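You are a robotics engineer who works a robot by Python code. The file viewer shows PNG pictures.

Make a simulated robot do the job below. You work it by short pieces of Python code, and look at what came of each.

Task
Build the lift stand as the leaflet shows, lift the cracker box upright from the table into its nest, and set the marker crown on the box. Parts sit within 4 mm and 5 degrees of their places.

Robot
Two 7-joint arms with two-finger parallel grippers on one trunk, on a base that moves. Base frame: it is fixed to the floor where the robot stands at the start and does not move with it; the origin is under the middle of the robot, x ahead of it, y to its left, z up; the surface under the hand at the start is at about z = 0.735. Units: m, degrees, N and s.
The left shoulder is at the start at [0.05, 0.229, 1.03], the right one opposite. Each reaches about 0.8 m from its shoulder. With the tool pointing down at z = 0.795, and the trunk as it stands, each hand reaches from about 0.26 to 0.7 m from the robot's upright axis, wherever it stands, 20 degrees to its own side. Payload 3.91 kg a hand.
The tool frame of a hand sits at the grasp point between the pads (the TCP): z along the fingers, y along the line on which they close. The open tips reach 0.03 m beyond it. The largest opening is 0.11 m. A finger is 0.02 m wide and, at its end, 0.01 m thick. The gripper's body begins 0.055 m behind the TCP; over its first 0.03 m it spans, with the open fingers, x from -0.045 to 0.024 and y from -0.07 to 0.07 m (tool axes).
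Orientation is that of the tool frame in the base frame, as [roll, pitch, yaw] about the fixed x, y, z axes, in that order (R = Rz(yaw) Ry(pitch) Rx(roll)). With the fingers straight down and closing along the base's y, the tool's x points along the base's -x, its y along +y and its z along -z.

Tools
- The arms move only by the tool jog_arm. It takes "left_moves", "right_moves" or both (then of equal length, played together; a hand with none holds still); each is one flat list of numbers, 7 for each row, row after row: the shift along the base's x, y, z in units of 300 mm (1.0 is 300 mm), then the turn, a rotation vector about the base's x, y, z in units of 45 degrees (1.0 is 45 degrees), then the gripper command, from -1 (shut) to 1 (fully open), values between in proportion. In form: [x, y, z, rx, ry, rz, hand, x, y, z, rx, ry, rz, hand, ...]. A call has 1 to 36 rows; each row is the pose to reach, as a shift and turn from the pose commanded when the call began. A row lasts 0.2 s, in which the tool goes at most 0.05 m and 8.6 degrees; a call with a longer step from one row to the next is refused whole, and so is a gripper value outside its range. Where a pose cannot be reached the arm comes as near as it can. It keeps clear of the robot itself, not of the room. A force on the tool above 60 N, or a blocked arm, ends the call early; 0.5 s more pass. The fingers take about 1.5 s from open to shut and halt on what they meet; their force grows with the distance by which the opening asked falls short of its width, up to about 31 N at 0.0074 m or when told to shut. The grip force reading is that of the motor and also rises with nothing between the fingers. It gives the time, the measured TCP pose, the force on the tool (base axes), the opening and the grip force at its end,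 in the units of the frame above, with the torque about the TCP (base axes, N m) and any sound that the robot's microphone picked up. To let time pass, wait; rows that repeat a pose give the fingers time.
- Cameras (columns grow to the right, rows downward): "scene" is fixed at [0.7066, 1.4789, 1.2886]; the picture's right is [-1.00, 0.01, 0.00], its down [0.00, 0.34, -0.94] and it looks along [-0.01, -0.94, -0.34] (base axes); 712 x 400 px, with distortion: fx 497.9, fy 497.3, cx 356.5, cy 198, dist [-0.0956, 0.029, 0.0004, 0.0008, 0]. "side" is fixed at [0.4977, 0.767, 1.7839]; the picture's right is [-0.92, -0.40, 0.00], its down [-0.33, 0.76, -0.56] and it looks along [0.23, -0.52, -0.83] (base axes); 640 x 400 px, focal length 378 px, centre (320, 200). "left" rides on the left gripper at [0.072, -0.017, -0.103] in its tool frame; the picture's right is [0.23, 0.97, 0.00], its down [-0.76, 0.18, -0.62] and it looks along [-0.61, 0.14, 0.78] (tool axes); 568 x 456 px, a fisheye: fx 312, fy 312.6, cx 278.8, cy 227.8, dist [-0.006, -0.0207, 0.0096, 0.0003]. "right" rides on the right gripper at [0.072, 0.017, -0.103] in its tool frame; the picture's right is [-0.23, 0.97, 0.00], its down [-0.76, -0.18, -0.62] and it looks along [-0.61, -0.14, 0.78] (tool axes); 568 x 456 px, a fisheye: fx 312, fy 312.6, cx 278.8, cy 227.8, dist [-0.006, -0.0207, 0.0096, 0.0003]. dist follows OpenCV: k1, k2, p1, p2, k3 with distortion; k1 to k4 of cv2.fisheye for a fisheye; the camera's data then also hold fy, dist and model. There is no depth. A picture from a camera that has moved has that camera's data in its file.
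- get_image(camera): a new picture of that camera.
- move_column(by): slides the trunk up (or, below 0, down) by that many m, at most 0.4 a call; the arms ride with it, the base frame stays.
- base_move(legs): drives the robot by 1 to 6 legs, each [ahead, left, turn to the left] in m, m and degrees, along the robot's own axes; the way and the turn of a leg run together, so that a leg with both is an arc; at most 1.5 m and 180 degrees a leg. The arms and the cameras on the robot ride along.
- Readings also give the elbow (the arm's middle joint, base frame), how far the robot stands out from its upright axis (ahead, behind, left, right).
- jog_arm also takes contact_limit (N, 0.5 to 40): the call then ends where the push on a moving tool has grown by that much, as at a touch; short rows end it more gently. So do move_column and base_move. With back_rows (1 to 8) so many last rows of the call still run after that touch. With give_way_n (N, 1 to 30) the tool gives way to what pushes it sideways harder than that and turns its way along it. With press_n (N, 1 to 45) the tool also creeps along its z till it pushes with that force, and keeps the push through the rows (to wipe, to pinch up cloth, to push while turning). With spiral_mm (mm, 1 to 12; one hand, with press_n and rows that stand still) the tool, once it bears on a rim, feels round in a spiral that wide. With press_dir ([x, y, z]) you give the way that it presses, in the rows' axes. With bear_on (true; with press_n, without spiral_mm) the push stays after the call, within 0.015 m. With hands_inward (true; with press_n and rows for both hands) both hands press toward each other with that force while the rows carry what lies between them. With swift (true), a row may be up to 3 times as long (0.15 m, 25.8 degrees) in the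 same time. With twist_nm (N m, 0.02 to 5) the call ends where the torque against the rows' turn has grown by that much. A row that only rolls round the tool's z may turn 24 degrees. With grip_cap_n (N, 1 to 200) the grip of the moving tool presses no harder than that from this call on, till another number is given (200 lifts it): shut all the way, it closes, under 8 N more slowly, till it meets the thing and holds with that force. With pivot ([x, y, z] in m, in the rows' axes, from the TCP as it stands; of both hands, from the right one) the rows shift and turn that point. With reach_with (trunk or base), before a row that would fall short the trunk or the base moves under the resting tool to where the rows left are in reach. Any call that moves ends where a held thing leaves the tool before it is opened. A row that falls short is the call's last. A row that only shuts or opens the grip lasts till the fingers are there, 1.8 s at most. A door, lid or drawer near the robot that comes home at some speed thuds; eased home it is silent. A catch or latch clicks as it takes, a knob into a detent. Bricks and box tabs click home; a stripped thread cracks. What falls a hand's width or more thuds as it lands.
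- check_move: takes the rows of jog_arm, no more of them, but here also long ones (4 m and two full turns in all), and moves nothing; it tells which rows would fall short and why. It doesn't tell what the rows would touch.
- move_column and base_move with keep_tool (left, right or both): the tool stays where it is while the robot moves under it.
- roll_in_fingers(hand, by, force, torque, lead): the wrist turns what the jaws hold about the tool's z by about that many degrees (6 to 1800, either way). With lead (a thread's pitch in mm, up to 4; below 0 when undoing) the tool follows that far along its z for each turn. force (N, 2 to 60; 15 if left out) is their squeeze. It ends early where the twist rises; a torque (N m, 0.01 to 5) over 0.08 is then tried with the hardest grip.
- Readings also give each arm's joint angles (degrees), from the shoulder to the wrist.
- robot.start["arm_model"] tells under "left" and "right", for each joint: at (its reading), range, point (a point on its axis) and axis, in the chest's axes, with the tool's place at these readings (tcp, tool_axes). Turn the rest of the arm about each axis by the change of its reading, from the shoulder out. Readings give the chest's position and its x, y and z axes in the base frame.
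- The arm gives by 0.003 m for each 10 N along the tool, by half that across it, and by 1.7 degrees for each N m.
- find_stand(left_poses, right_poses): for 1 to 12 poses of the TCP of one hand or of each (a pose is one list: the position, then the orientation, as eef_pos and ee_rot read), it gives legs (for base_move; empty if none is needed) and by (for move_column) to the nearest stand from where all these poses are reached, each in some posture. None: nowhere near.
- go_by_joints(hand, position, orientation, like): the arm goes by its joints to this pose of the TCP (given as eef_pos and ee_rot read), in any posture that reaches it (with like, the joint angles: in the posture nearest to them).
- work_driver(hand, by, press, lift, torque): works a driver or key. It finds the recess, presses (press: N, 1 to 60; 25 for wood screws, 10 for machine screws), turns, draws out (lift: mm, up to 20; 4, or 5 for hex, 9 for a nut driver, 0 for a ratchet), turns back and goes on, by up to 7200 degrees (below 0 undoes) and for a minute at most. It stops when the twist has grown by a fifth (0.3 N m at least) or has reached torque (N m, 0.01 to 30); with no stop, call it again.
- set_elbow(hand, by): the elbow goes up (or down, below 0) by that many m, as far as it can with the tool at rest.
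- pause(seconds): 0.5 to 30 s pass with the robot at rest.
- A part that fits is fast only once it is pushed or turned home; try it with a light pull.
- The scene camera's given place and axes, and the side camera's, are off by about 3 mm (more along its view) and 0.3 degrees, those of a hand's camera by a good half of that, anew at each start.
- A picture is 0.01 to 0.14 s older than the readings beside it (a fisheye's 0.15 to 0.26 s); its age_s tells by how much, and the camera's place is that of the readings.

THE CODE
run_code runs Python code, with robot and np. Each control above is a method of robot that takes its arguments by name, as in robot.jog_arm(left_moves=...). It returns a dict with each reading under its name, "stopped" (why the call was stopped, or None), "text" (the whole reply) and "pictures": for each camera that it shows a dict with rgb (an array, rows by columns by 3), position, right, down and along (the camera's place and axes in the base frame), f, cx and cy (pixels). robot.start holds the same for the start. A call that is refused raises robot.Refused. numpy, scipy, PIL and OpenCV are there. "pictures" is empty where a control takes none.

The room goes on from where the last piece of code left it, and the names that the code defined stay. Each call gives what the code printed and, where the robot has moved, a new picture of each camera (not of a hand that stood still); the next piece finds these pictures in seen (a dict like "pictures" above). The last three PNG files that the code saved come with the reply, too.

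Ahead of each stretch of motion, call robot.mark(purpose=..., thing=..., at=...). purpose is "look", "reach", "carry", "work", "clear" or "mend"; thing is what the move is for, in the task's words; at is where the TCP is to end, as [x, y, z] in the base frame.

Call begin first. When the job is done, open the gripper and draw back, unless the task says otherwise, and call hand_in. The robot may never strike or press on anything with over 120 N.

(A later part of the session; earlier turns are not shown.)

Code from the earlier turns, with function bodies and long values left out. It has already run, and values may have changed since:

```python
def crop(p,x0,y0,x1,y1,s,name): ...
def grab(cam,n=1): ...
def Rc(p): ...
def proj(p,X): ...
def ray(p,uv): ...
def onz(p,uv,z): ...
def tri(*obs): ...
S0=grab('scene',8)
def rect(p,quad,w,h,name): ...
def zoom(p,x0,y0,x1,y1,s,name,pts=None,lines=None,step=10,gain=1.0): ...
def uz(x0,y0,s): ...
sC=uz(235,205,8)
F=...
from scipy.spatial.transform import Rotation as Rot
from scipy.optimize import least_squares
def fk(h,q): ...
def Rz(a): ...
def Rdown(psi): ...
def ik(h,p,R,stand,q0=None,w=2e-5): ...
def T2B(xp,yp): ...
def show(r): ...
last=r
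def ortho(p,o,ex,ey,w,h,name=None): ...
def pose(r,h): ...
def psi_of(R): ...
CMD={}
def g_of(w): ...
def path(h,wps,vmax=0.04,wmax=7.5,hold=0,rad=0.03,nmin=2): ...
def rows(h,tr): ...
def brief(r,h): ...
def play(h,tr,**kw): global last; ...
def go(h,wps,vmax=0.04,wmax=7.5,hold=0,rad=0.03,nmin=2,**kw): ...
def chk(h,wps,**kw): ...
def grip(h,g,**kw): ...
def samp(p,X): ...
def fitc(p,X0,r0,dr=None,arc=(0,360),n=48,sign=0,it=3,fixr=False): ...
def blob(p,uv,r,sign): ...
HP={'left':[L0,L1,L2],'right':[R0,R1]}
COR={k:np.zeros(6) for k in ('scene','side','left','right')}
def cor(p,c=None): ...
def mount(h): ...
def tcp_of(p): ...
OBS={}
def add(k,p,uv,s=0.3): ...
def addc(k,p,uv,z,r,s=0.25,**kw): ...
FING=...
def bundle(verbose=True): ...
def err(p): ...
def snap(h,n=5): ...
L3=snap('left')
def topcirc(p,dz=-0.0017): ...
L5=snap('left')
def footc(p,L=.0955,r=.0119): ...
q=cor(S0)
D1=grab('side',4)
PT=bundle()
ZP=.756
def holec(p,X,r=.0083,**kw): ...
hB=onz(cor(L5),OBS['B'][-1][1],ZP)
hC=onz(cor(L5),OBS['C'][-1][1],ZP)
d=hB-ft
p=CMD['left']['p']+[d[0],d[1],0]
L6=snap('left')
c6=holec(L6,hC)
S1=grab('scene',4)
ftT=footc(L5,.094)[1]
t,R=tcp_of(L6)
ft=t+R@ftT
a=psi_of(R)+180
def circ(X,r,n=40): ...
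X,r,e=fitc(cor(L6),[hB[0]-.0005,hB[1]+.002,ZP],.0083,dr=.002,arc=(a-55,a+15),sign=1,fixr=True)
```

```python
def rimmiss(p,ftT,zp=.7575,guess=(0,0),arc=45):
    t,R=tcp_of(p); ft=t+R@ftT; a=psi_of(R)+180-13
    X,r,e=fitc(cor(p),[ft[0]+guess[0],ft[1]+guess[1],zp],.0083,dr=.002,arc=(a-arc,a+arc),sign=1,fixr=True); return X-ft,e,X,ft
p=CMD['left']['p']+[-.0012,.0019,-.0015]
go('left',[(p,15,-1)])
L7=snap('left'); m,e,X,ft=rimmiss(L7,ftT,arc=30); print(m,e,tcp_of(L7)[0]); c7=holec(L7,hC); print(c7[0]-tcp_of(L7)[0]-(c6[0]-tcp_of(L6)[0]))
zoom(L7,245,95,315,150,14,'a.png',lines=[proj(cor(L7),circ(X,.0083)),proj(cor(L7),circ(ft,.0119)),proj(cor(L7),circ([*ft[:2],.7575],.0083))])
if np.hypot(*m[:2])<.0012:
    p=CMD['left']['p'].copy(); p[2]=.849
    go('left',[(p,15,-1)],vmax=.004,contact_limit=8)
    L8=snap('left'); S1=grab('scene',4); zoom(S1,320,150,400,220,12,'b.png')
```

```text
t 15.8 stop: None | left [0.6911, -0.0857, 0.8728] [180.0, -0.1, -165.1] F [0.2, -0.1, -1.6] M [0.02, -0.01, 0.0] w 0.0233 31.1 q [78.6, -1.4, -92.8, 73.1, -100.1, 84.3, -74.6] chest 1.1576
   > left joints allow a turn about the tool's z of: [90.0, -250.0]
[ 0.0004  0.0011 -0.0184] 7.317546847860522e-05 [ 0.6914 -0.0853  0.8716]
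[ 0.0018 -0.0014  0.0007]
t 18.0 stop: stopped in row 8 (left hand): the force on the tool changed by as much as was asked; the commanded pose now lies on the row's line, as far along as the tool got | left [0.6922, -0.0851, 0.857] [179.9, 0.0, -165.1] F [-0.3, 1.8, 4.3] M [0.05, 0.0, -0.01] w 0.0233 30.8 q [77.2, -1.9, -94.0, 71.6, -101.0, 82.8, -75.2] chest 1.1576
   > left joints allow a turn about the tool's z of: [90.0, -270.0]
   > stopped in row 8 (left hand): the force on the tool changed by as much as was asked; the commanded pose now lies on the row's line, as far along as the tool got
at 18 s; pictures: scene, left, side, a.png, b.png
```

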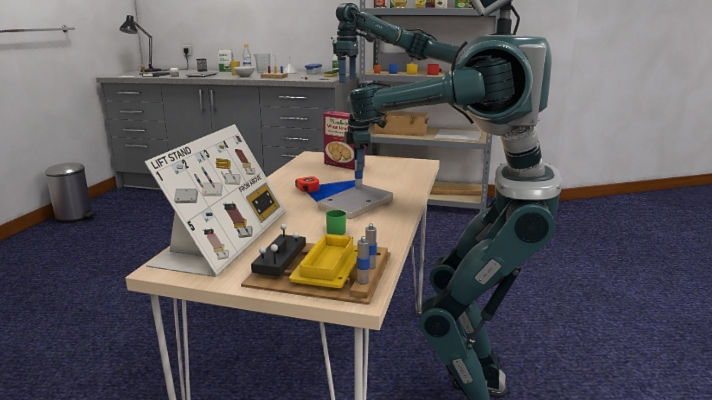

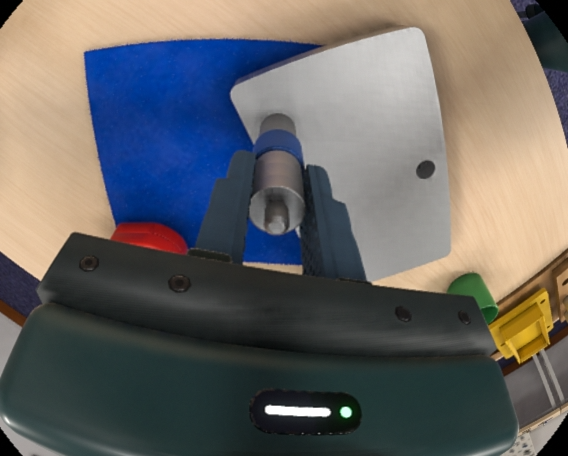

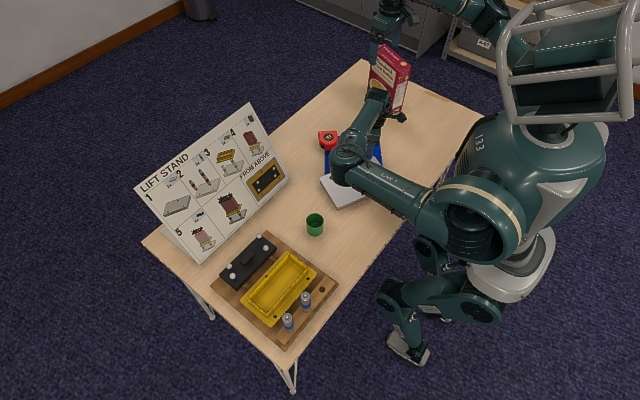

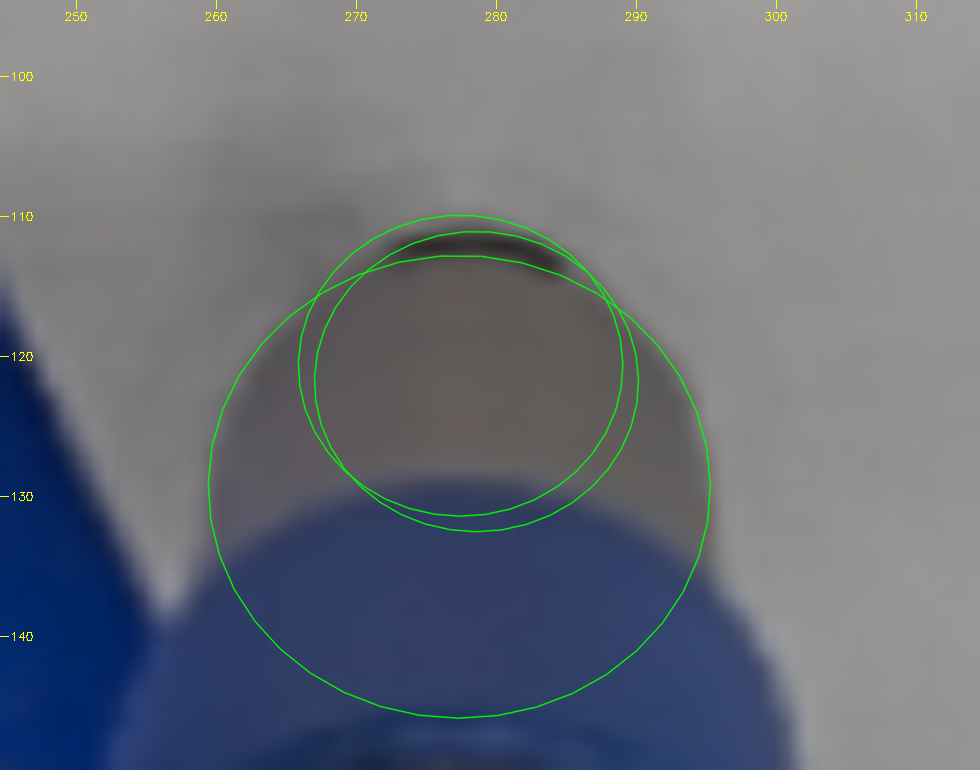

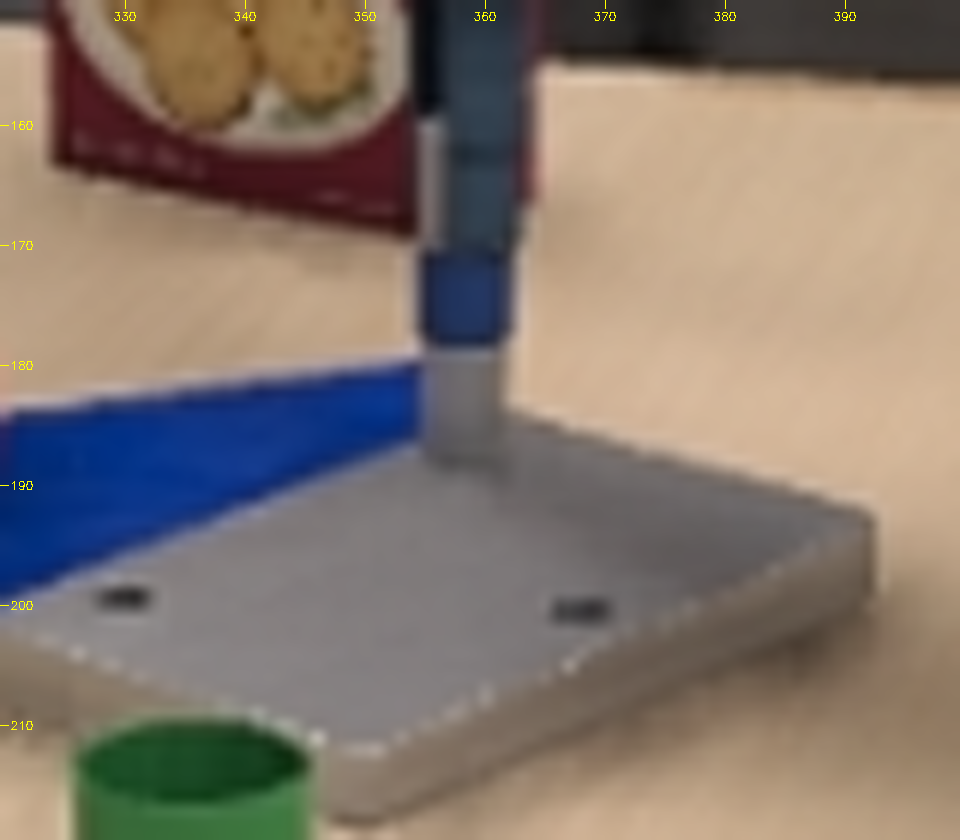

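```python
robot.mark(purpose='work',thing='push the first post home',at=list(CMD['left']['p']))
p=CMD['left']['p']+[0,0,-.006]
go('left',[(p,15,-1)],vmax=.003,contact_limit=13)
L9=snap('left')
for q in (L8,L9): print(tcp_of(q)[0],holec(q,hC)[0]-tcp_of(q)[0],topcirc(q))
S2=grab('scene',6); zoom(S2,335,160,385,205,16,'b.png',gain=.7)
zoom(L9,225,85,335,250,6,'a.png')
```

```text
t 19.4 stop: None | left [0.692, -0.0854, 0.8563] [-179.8, 0.0, -165.0] F [1.5, -0.1, 14.9] M [0.05, -0.04, 0.02] w 0.0233 31.1 q [77.0, -1.8, -94.1, 71.7, -101.3, 82.4, -75.1] chest 1.1596
   > left joints allow a turn about the tool's z of: [90.0, -270.0]
[ 0.6924 -0.0851  0.8562] [-0.0274  0.1156 -0.1002] (array([-0.0005,  0.    ,  0.0017]), np.float64(0.011523086476066147), np.float64(0.00037220946146809727))
[ 0.6908 -0.0853  0.8549] [-0.0269  0.1159 -0.0989] (array([-0.0005,  0.    ,  0.0017]), np.float64(0.01152618209897897), np.float64(0.00040070508424695843))
at 19 s; pictures: scene, side, b.png, a.png
```

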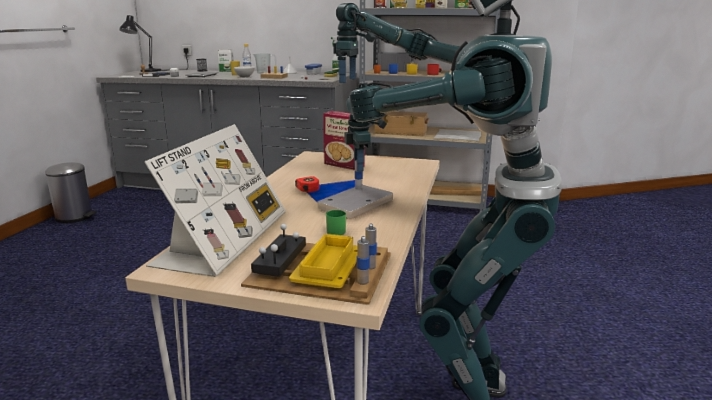

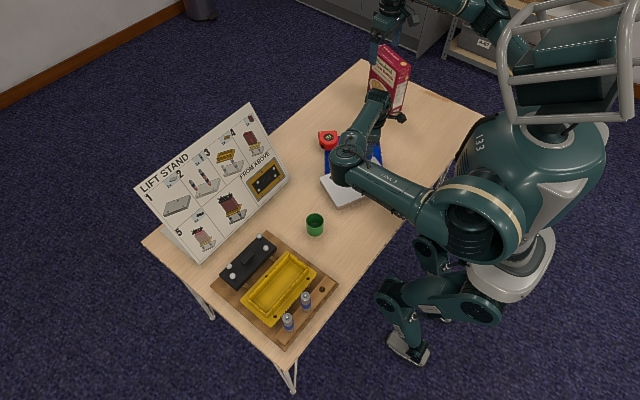

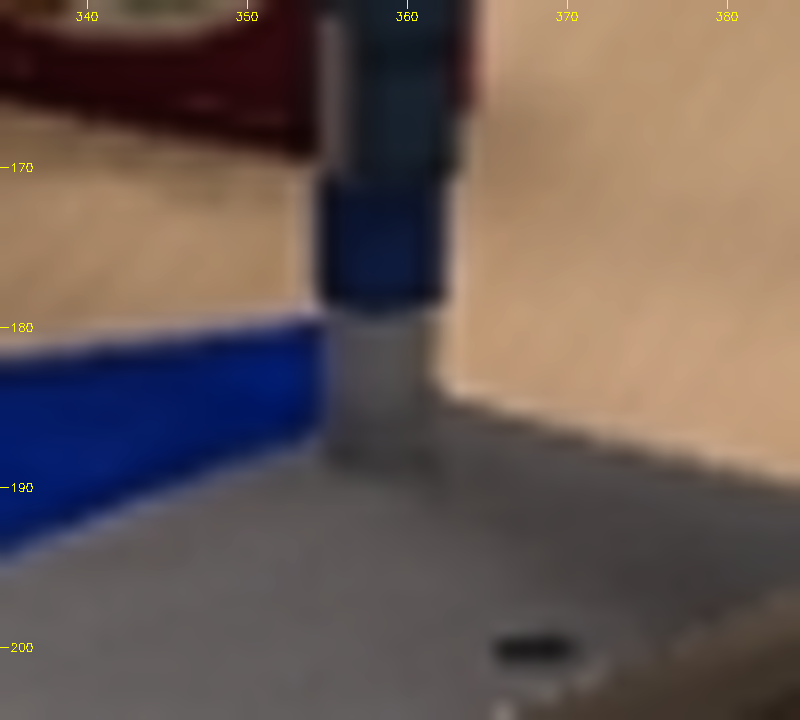

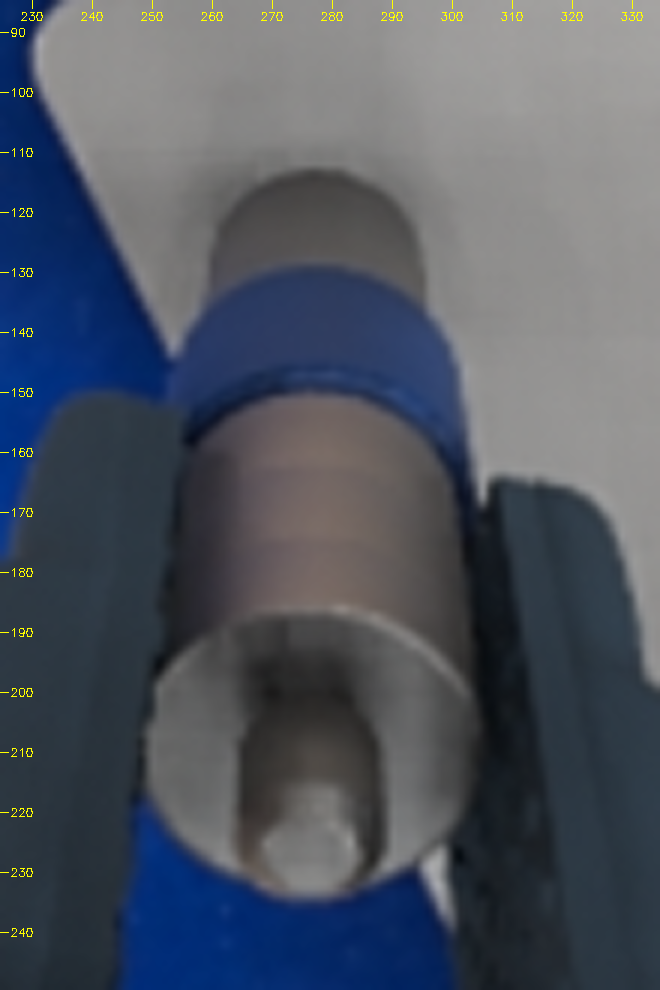

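```python
print(CMD['left'])
def release(h,g,dz=0.0):
    c=CMD[h]; return play(h,np.array([np.r_[c['p']+[0,0,dz],c['psi'],c['g']],np.r_[c['p']+[0,0,dz],c['psi'],g]]))
robot.mark(purpose='clear',thing='first post',at=[.692,-.085,.93])
release('left',g_of(.05),dz=.004)
assert last['left_gripper_width']>.04
p0=CMD['left']['p']; P2=np.array([.6712,.4680])
robot.mark(purpose='reach',thing='second post of the lift stand',at=[*P2,.854])
go('left',[([p0[0],p0[1],.94],15,g_of(.05)),([*P2,.94],15,g_of(.05)),([*P2,.908],15,g_of(.05))],rad=.03)
L10=snap('left')
zoom(L10,180,80,400,240,5,'a.png',pts=proj(cor(L10),list(PT.values())))
S2=grab('scene',6); D2=grab('side',6); S2['cam']='scene'; D2['cam']='side'; zoom(S2,315,140,400,220,10,'b.png')
```

```text
{'p': array([ 0.6922, -0.0851,  0.851 ]), 'psi': np.float64(15.0), 'g': np.float64(-1.0)}
t 21.1 stop: None | left [0.6906, -0.0838, 0.851] [-179.8, 0.0, -165.0] F [0.4, -0.3, -0.6] M [-0.02, -0.03, 0.02] w 0.05 0.1 q [76.8, -1.6, -94.4, 72.0, -101.6, 82.1, -74.9] chest 1.1569
   > left joints allow a turn about the tool's z of: [90.0, -270.0]
t 25.3 stop: None | left [0.6693, 0.4692, 0.9041] [-179.8, -0.1, -165.1] F [-0.5, -0.2, 0.6] M [-0.01, 0.01, 0.03] w 0.05 0.0 q [76.9, 102.6, -91.6, 123.6, -95.6, 76.2, -128.3] chest 1.1557
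   > left joints allow a turn about the tool's z of: [40.0, -300.0]
at 25 s; pictures: scene, left, side, a.png, b.png
```

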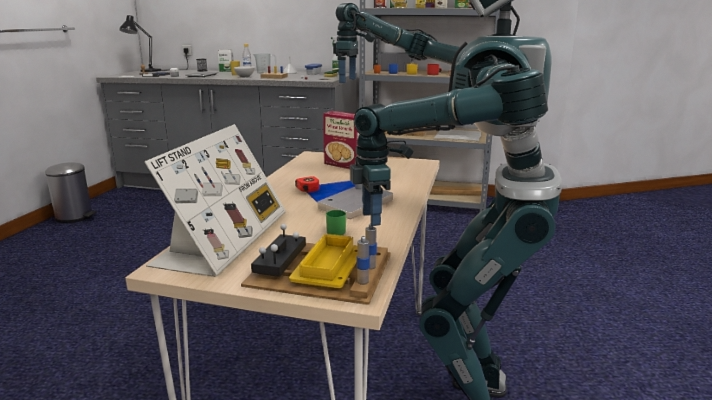

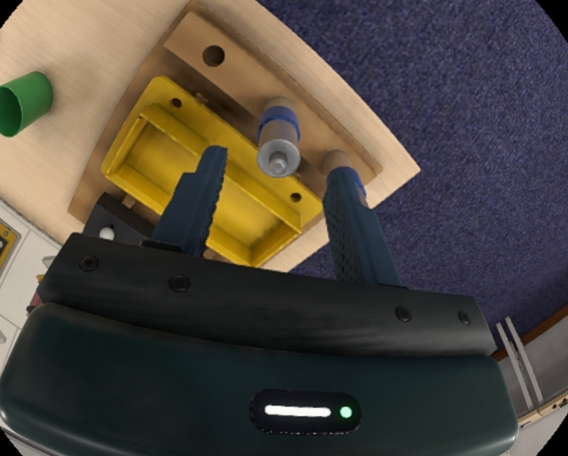

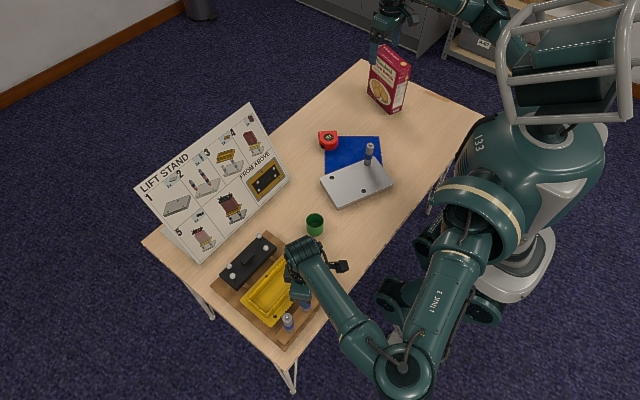

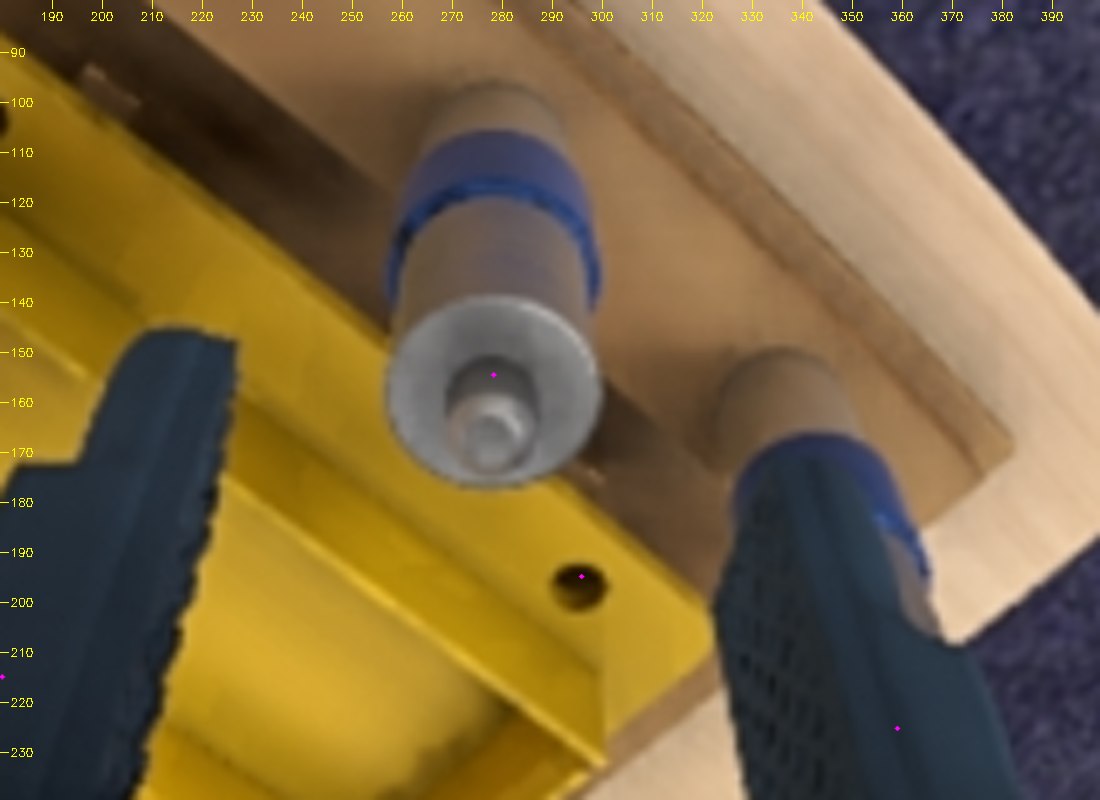

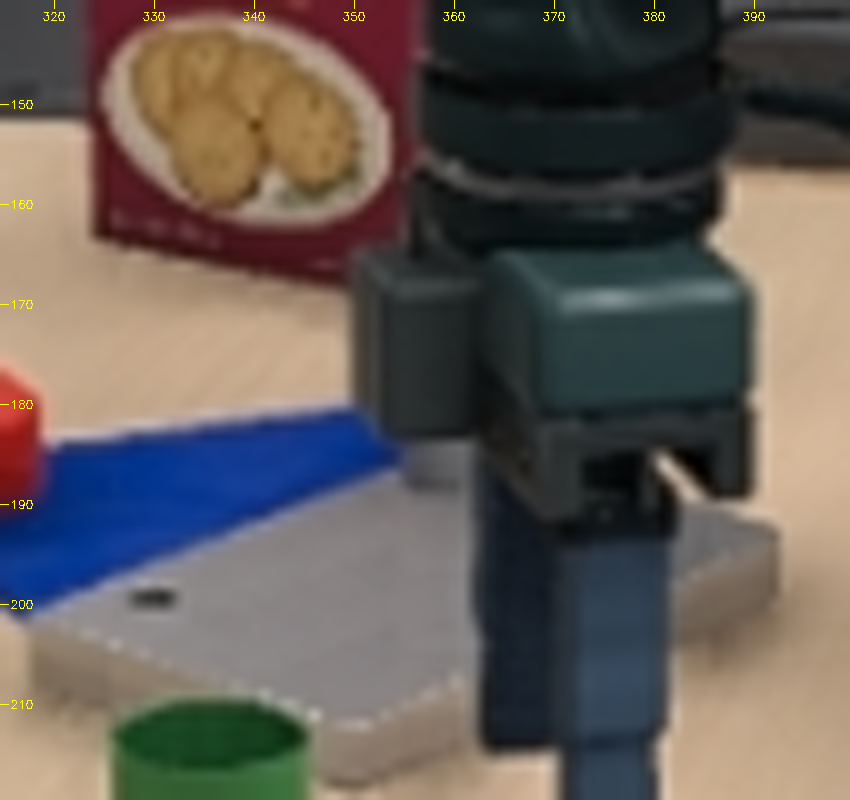

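```python
addc('top2',L10,(278.3,158),.852,.012,dr=.002); addc('nh2',L10,(295.3,196.7),.759,.0052); addc('nh1',L10,(176,102.5),.759,.0052)
addc('rk1',L10,(213.5,56),.756,.0083); add('rk1',D1,blob(D1,(322,290),3.5,-1))
for q in (L6,L7,L8): add('C',q,proj(cor(q),holec(q,hC)[0])[0],.25)
add('B',L6,proj(cor(L6),X*0+fitc(cor(L6),[hB[0]-.0005,hB[1]+.002,ZP],.0083,dr=.002,arc=(140,210),sign=1,fixr=True)[0])[0],.5)
addc('nh1',L3,(231,179.6),.759,.0052)
OBS['B']=[o for o in OBS['B'] if o[0] is not S0]; OBS['A']=[o for o in OBS['A'] if o[0] is not S0]
add('B',S0,F['holeB(far right)'][1][1],.3); add('A',S0,F['holeA(far left)'][1][1],.3)
OBS['cup']=OBS['cup'][:-1]
def avgpose(p):
    """camera pose from the mean of the two readings of the hand's pose"""
    if 'tp' not in p: return p
    m=MNT[p['cam']]; R1_=Rc(p).T@Rc(m); t1=p['position']-R1_@m['position']
    R=Rot.from_matrix([R1_,p['tR']]).mean().as_matrix(); t=(t1+p['tp'])/2
    q=dict(p); q['position']=t+R@m['position']; q['right'],q['down'],q['along']=Rc(m)@R.T; return q
def bundle2(eqz=(('A','B','C'),('nh1','nh2','nh3'),('top1','top2','top3')),verbose=True):
    global MNT
    MNT={h:mount(h) for h in HP}
    ks=[k for k in OBS if len(OBS[k])>1]; cs=list(COR)
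    pics={id(p):p for k in ks for p,_,_ in OBS[k]}; hp=[i for i,p in pics.items() if 'tp' in p]; base={i:avgpose(p) for i,p in pics.items()}
    X0=np.array([tri(*[(cor(p),uv) for p,uv,s in OBS[k]])[0] for k in ks]); n=len(hp)
    def f(v,det=False):
        C={c:v[6*i:6*i+6] for i,c in enumerate(cs)}; fs=v[24:27]; E=v[27:27+6*n].reshape(-1,6); X=v[27+6*n:].reshape(-1,3); o=[]
        cam={i:cor(base[i],C[p['cam']]+(E[hp.index(i)] if i in hp else 0)) for i,p in pics.items()}
        for k,x in zip(ks,X):
            e=[]
            for p,uv,s in OBS[k]:
                d=proj(cam[id(p)],x)[0]-uv; o+=list(d/s); e.append(p['cam'][:2]+str(np.round(d,1)))
            if det: print(k,x,*e)
        for h in FING:
            q=cor(MNT[h],C[h])
            for x,uv in FING[h]:
                x=np.array(x); x=x+[np.sign(x[0])*fs[0],np.sign(x[1])*fs[1],fs[2]]
                o+=list((proj(q,x)[0]-uv)/.6)
        for g in eqz:
            z=np.array([X[ks.index(k)][2] for k in g if k in ks]); o+=list((z-z.mean())/.0003)
        o+=list(fs/[.001,.0007,.0007]); o+=list((E/[.0006,.0006,.0006,.0012,.0012,.0012]).ravel())
        for c in cs: o+=list(C[c]/(np.array([.003,.003,.005,.005,.005,.005])*(1 if c in('scene','side') else .55)))
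        if det: print(np.round(E[:,:3]*1000,1).tolist(),fs)
        return np.array(o)
    s=least_squares(f,np.r_[np.concatenate([COR[c] for c in cs]),0,0,0,np.zeros(6*n),X0.ravel()],loss='soft_l1',x_scale=.001,max_nfev=25)
    for i,c in enumerate(cs): COR[c]=s.x[6*i:6*i+6]; print(c,COR[c][:3]*1000,np.degrees(COR[c][3:]))
    if verbose: f(s.x,True)
    return dict(zip(ks,s.x[27+6*n:].reshape(-1,3)))
PT=bundle2()
print(cor(MNT['left'])['position'],cor(MNT['right'])['position'])
for a,b in (('A','B'),('A','C'),('B','C'),('nh1','nh2'),('nh1','nh3'),('nh2','nh3')): print(a,b,np.linalg.norm(PT[a]-PT[b]),np.degrees(np.arctan2(*(PT[b]-PT[a])[1::-1])))
```

```text
top2 left [278.1152 158.3969] [-0.1848  0.3969] 0.0116 0.00014
nh2 left [295.3014 197.1036] [0.0014 0.4036] 0.0053 0.00014
nh1 left [176.2688 102.1649] [ 0.2688 -0.3351] 0.004 0.00048
rk1 left [213.0246  55.6216] [-0.4754 -0.3784] 0.009 0.00012
nh1 left [230.2249 179.8958] [-0.7751  0.2958] 0.0052 0.00031
scene [0.1271 0.3119 1.0752] [-0.044   0.2026  0.0436]
side [-0.8213 -0.3559  0.7643] [ 0.0223 -0.0171  0.0214]
left [ 1.0192 -0.7751  2.0133] [ 0.0417 -0.0865 -0.0578]
right [ 0.1086 -0.0724 -1.1258] [0.173  0.0825 0.0135]
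A [0.7819 0.0228 0.7582] si[0.  0.1] le[0. 0.] ri[-0. -0.] sc[ 0.  -0.1]
B [ 0.6925 -0.0848  0.7584] si[-0.   0.1] le[ 0.1 -0.1] ri[-0.   0.1] le[0.  0.1] le[-0. -0.] le[-0.2 -0.5] sc[-0.2  0.2]
C [0.6633 0.0294 0.7579] si[ 0.1 -0.4] sc[-0.1 -0.5] ri[-0.1 -0.1] le[0.1 0. ] le[0.1 0.1] le[-0.  0.] le[-0.  -0.1]
b1 [0.8829 0.3402 0.802 ] si[-0.1 -0.2] sc[0.2 0.2] le[0. 0.]
b2 [0.8496 0.3633 0.7903] si[0.1 0.1] sc[0.1 0. ] le[-0.   0.1]
b3 [0.9157 0.4578 0.794 ] si[-0.   0.1] sc[ 0.1 -0. ] le[-0.  0.]
b4 [0.8838 0.4851 0.8145] si[-0.   0.1] sc[-0.2 -0.1] le[-0.  -0.1]
nh1 [0.7025 0.3893 0.7593] si[0.1 0.2] sc[0.4 0.2] le[ 0.6 -0.5] le[ 0. -0.] le[-0.4  0.2] le[ 0.1 -0. ]
nh2 [0.7391 0.5233 0.7595] si[ 0.1 -0.1] sc[-0.5 -0.1] le[-0.1  0.1] le[ 0.1 -0.1]
top1 [0.652  0.4022 0.8526] si[0.2 0.1] sc[ 0.3 -0.1] le[0.  0.1] le[-0. -0.]
top2 [0.6711 0.4691 0.8527] si[-0.2 -0.1] sc[-0.2 -0.1] le[ 0. -0.]
top3 [0.6886 0.5368 0.8527] si[-0.1 -0.1] sc[0.1 0.1]
cup [0.757  0.2199 0.7902] si[-0.1  0. ] sc[-0.1  0.2] ri[0.2 0.1] le[-0.1 -0. ]
nh3 [0.814  0.4312 0.7594] le[-0.  0.] si[0.2 0.2]
rk1 [0.6533 0.4026 0.7609] le[ 0. -0.] si[-0.2 -0.1]
[[0.1, -0.1, 0.4], [-0.1, 0.3, 0.3], [0.0, 0.2, 0.1], [2.0, 0.2, -0.2], [0.2, 0.1, -0.4], [-0.3, -0.2, 0.0], [-0.2, 0.3, 0.1], [-0.3, -0.7, 0.1], [1.3, 0.5, 0.1], [-0.5, -0.1, -0.4], [-0.1, -0.3, 0.0]] [-0.0007  0.0004 -0.0001]
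[ 0.0717 -0.016  -0.1024] [ 0.0733  0.017  -0.1046]
A B 0.1398626803553399 -129.73171685183559
A C 0.11870226065171488 176.80239394293753
B C 0.11783713838276474 104.30626233935195
nh1 nh2 0.1388872103390631 74.72727771598178
nh1 nh3 0.11917646661588882 20.596404386694626
nh2 nh3 0.11872553121832845 -50.83979011945259
at 25 s; pictures: none, as the robot has not moved
```

```python
def act(p): return (tcp_of(p)[0]+p['tp'])/2
def sync(p): CMD[p['cam']]['p']=act(p)
def posttop(p,z=.8527):
    q=cor(avgpose(p)); t=act(p); X,r,e=fitc(q,[t[0],t[1],z],.0117,dr=.004,it=4); return X,r,e
X,r,e=posttop(L10); print(X,r,e,act(L10)); sync(L10)
tgt=np.r_[X[:2],.853]
go('left',[(tgt,15,g_of(.046))],vmax=.025)
grip('left',-1)
L11=snap('left'); print(act(L11),topcirc(L11)); assert .02<last['left_gripper_width']<.026
p0=CMD['left']['p']; HA=PT['A']
robot.mark(purpose='carry',thing='second post to its hole in the base plate',at=[HA[0],HA[1],0.856])
go('left',[(p0+[0,0,.085],15,-1),([HA[0],HA[1],0.925],15,-1)],rad=.04)
L12=snap('left'); print(act(L12),topcirc(L12))
ZP=.758
def hovermiss(p,H):
    t,R=tcp_of(p); ft,fT,e=footc(p,.0965); X,r,e2=holec(p,H); print('foot',fT,e,'hole',X,r,e2,'miss',(X-ft)[:2]); return X-ft,fT
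m,ftT=hovermiss(L12,HA)
print('first post, same calibration'); hovermiss(L5,PT['B']); f5=footc(L5,.0965)[1]; print(rimmiss(L6,f5,.758,(-.001,.002),35)[0],rimmiss(L7,f5,.758,arc=30)[0])
zoom(L12,225,70,335,250,6,'a.png')
```

```text
[0.671  0.4698 0.8527] 0.011669180546776207 0.00025844937622030524 [0.6702 0.4689 0.9042]
t 26.6 stop: None | left [0.6717, 0.4693, 0.8531] [-179.8, -0.1, -165.1] F [0.1, -0.3, -0.2] M [0.0, 0.0, -0.03] w 0.0462 0.0 q [71.7, 98.9, -96.9, 120.2, -100.5, 67.0, -126.6] chest 1.1557
   > left joints allow a turn about the tool's z of: [40.0, -300.0]
t 27.4 stop: None | left [0.6716, 0.4695, 0.8534] [-179.8, -0.1, -165.1] F [0.4, 0.4, 0.5] M [0.06, 0.01, 0.02] w 0.0232 31.0 q [71.7, 98.9, -96.8, 120.3, -100.5, 67.0, -126.6] chest 1.1557
   > left joints allow a turn about the tool's z of: [40.0, -300.0]
[0.6714 0.4691 0.8529] (array([-0.0003,  0.0002,  0.0017]), np.float64(0.011750544229664856), np.float64(0.0002908160815772116))
t 31.0 stop: None | left [0.7824, 0.021, 0.9258] [-179.9, -0.1, -165.1] F [0.0, -0.2, -1.4] M [0.0, -0.01, 0.03] w 0.0231 30.6 q [83.9, 17.1, -88.2, 79.4, -95.7, 88.7, -87.6] chest 1.1553
   > left joints allow a turn about the tool's z of: [80.0, -260.0]
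[0.7821 0.0212 0.9259] (array([-0.0004,  0.0002,  0.0017]), np.float64(0.011844917374916414), np.float64(0.00039025179991652407))
foot [-0.0006  0.0005  0.0982] 0.00011370726804354508 hole [0.7819 0.0196 0.758 ] 0.008373570272863754 0.00012232080847254825 miss [-0.0002 -0.0022]
first post, same calibration
foot [-0.0015  0.0005  0.0982] 0.0002012230417560925 hole [ 0.6929 -0.0874  0.758 ] 0.008317852120602915 0.00010947972305667397 miss [-0.0002 -0.0018]
[-0.002   0.0015 -0.0165] [-0.0003  0.0007 -0.0158]
at 31 s; pictures: scene, left, side, a.png
```

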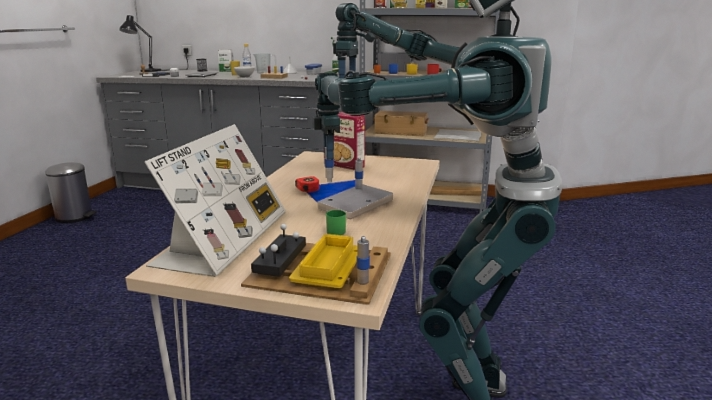

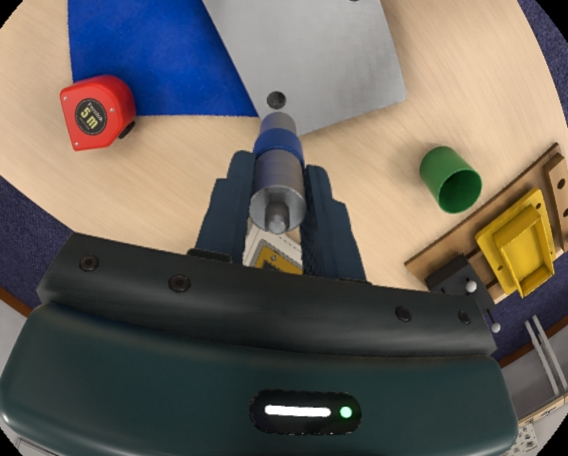

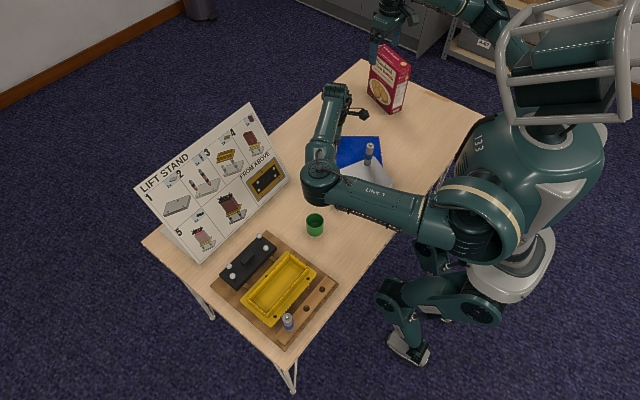

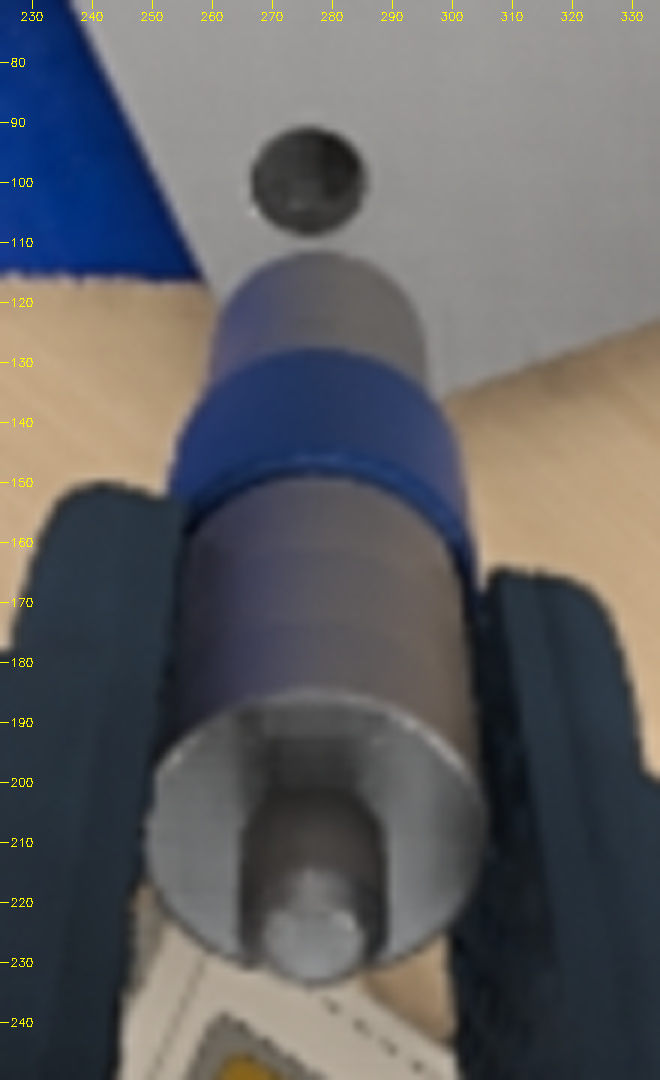

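```python
q=snap('left',2); print(q['age_s']); hovermiss(q,HA)
last=robot.pause(seconds=0.5); brief(last,'left')
L13=snap('left'); print(act(L13)); m,ftT=hovermiss(L13,HA)
```

```text
0.174
foot [-0.0006  0.0005  0.0982] 0.00011427966823548486 hole [0.7819 0.0196 0.758 ] 0.008379790748554813 0.0001215096410505723 miss [-0.0002 -0.0022]
t 31.5 stop: None | left [0.7836, 0.0213, 0.9252] [-179.8, -0.1, -165.1] F [0.1, -0.4, -1.1] M [0.02, 0.0, 0.01] w 0.0231 31.6 q [83.9, 17.3, -88.2, 79.6, -95.8, 88.7, -87.6] chest 1.1553
[0.7833 0.0214 0.9251]
foot [-0.0005  0.0005  0.0982] 0.00013310876720910137 hole [0.7815 0.0228 0.758 ] 0.008355335869236976 0.00012908886180793426 miss [-0.0019  0.0011]
at 31 s; pictures: scene, side
```

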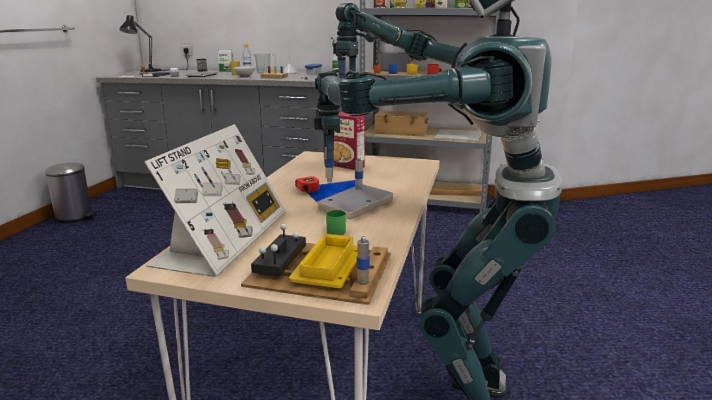

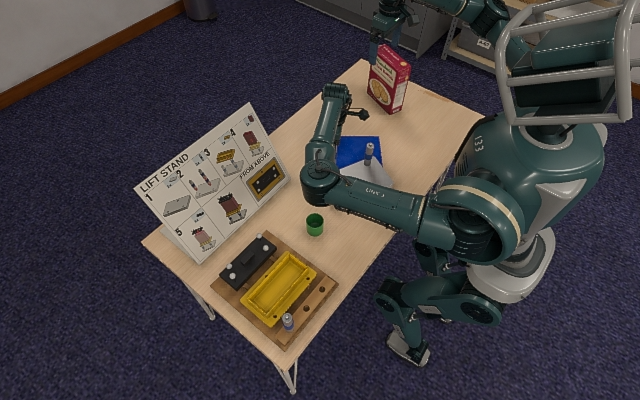

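```python
def settle(h):
    global last
    last=robot.pause(seconds=0.5); return snap(h)
def seat(m,ftT,H):
    p=CMD['left']['p']+[m[0],m[1],0]; p[2]=0.874
    go('left',[(p,15,-1)],vmax=.025,hold=1)
    q=snap('left'); mm=rimmiss(q,ftT,.758,arc=30); print('rim',mm[:2])
    zoom(q,245,95,315,150,10,'a.png',lines=[proj(cor(q),circ(mm[2],.0083)),proj(cor(q),circ([*mm[3][:2],.758],.0083))])
    if np.hypot(*mm[0][:2])>.0013: return False
    p=p.copy(); p[2]=.851
    go('left',[(p,15,-1)],vmax=.005,contact_limit=8); return True
print(seat(m,ftT,HA))
S2=grab('scene',6); zoom(S2,315,140,400,220,10,'b.png')
```

```text
t 32.9 stop: None | left [0.7805, 0.0229, 0.8752] [-179.8, -0.1, -165.1] F [0.5, -0.2, -2.0] M [0.01, -0.06, 0.0] w 0.0231 31.2 q [79.3, 16.8, -90.9, 78.2, -99.3, 83.9, -87.9] chest 1.1553
   > left joints allow a turn about the tool's z of: [80.0, -280.0]
rim (array([ 0.0001,  0.0001, -0.0172]), np.float64(0.00012885917801670437))
t 34.7 stop: None | left [0.7816, 0.0243, 0.8531] [-179.5, 0.4, -165.1] F [1.5, 0.4, 4.8] M [-0.07, -0.18, 0.02] w 0.0231 31.4 q [77.5, 16.7, -91.9, 77.4, -100.9, 81.6, -88.2] chest 1.1554
   > left joints allow a turn about the tool's z of: [80.0, -290.0]
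True
at 35 s; pictures: scene, left, side, a.png, b.png
```

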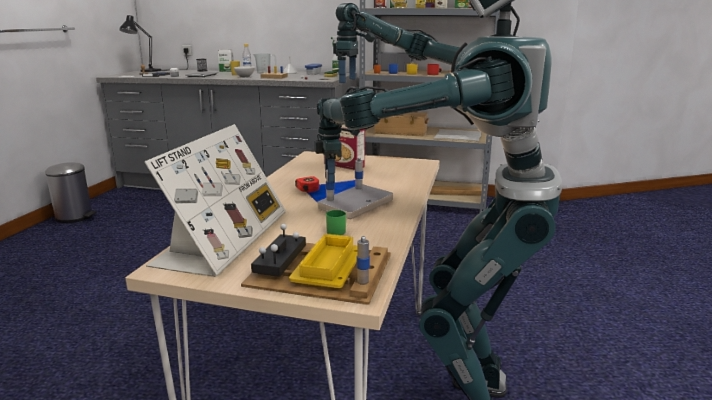

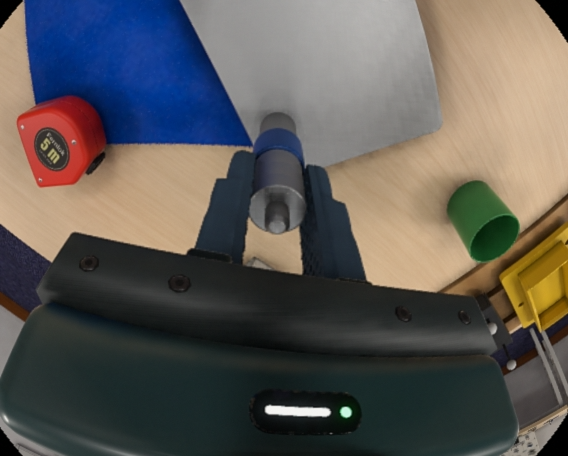

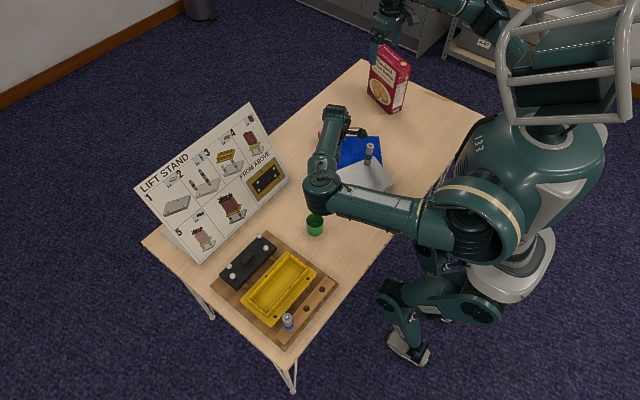

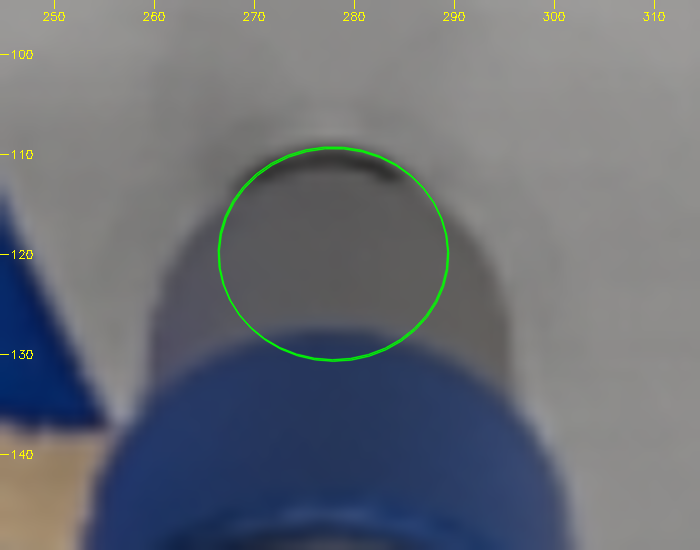

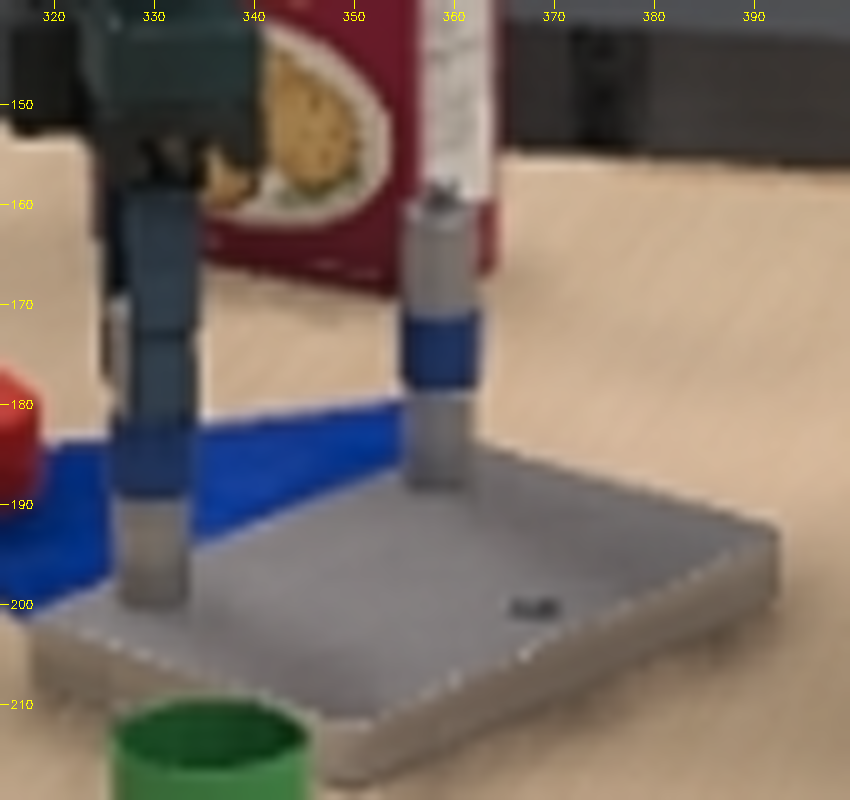

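```python
robot.mark(purpose='clear',thing='second post',at=[.781,.023,.93])
release('left',g_of(.046),dz=.0015)
assert last['left_gripper_width']>.04
L14=snap('left'); print(act(L14),CMD['left']['p'])
p0=CMD['left']['p']; P3=np.array([.6888,.5372])
robot.mark(purpose='reach',thing='third post of the lift stand',at=[*P3,.853])
go('left',[([p0[0],p0[1],.94],15,g_of(.046)),([*P3,.94],15,g_of(.046)),([*P3,.905],15,g_of(.046))],rad=.03,hold=1)
L15=snap('left'); X,r,e=posttop(L15); print(X,r,e,act(L15))
S2=grab('scene',8); D2=grab('side',8); S2['cam']='scene'; D2['cam']='side'; zoom(S2,310,150,400,222,12,'b.png'); zoom(D2,310,130,400,215,11,'a.png')
```

```text
t 35.4 stop: None | left [0.7804, 0.0246, 0.8535] [179.9, -0.1, -165.0] F [-0.5, 0.0, 0.1] M [-0.02, 0.05, -0.01] w 0.0463 0.1 q [77.5, 16.4, -92.0, 76.8, -100.5, 82.1, -88.6] chest 1.1553
   > left joints allow a turn about the tool's z of: [80.0, -290.0]
[0.7806 0.0245 0.8527] [0.7799 0.0238 0.8525]
t 39.4 stop: None | left [0.69, 0.5368, 0.9034] [179.9, -0.1, -165.0] F [0.3, 0.5, -0.5] M [0.01, 0.0, -0.02] w 0.0463 0.0 q [75.7, 104.9, -90.1, 111.9, -91.9, 75.8, -142.6] chest 1.1535
   > left joints allow a turn about the tool's z of: [30.0, -310.0]
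[0.6883 0.5367 0.8527] 0.011710681512908326 0.0003440723499560972 [0.6895 0.5365 0.9043]
at 39 s; pictures: scene, left, side, b.png, a.png
```

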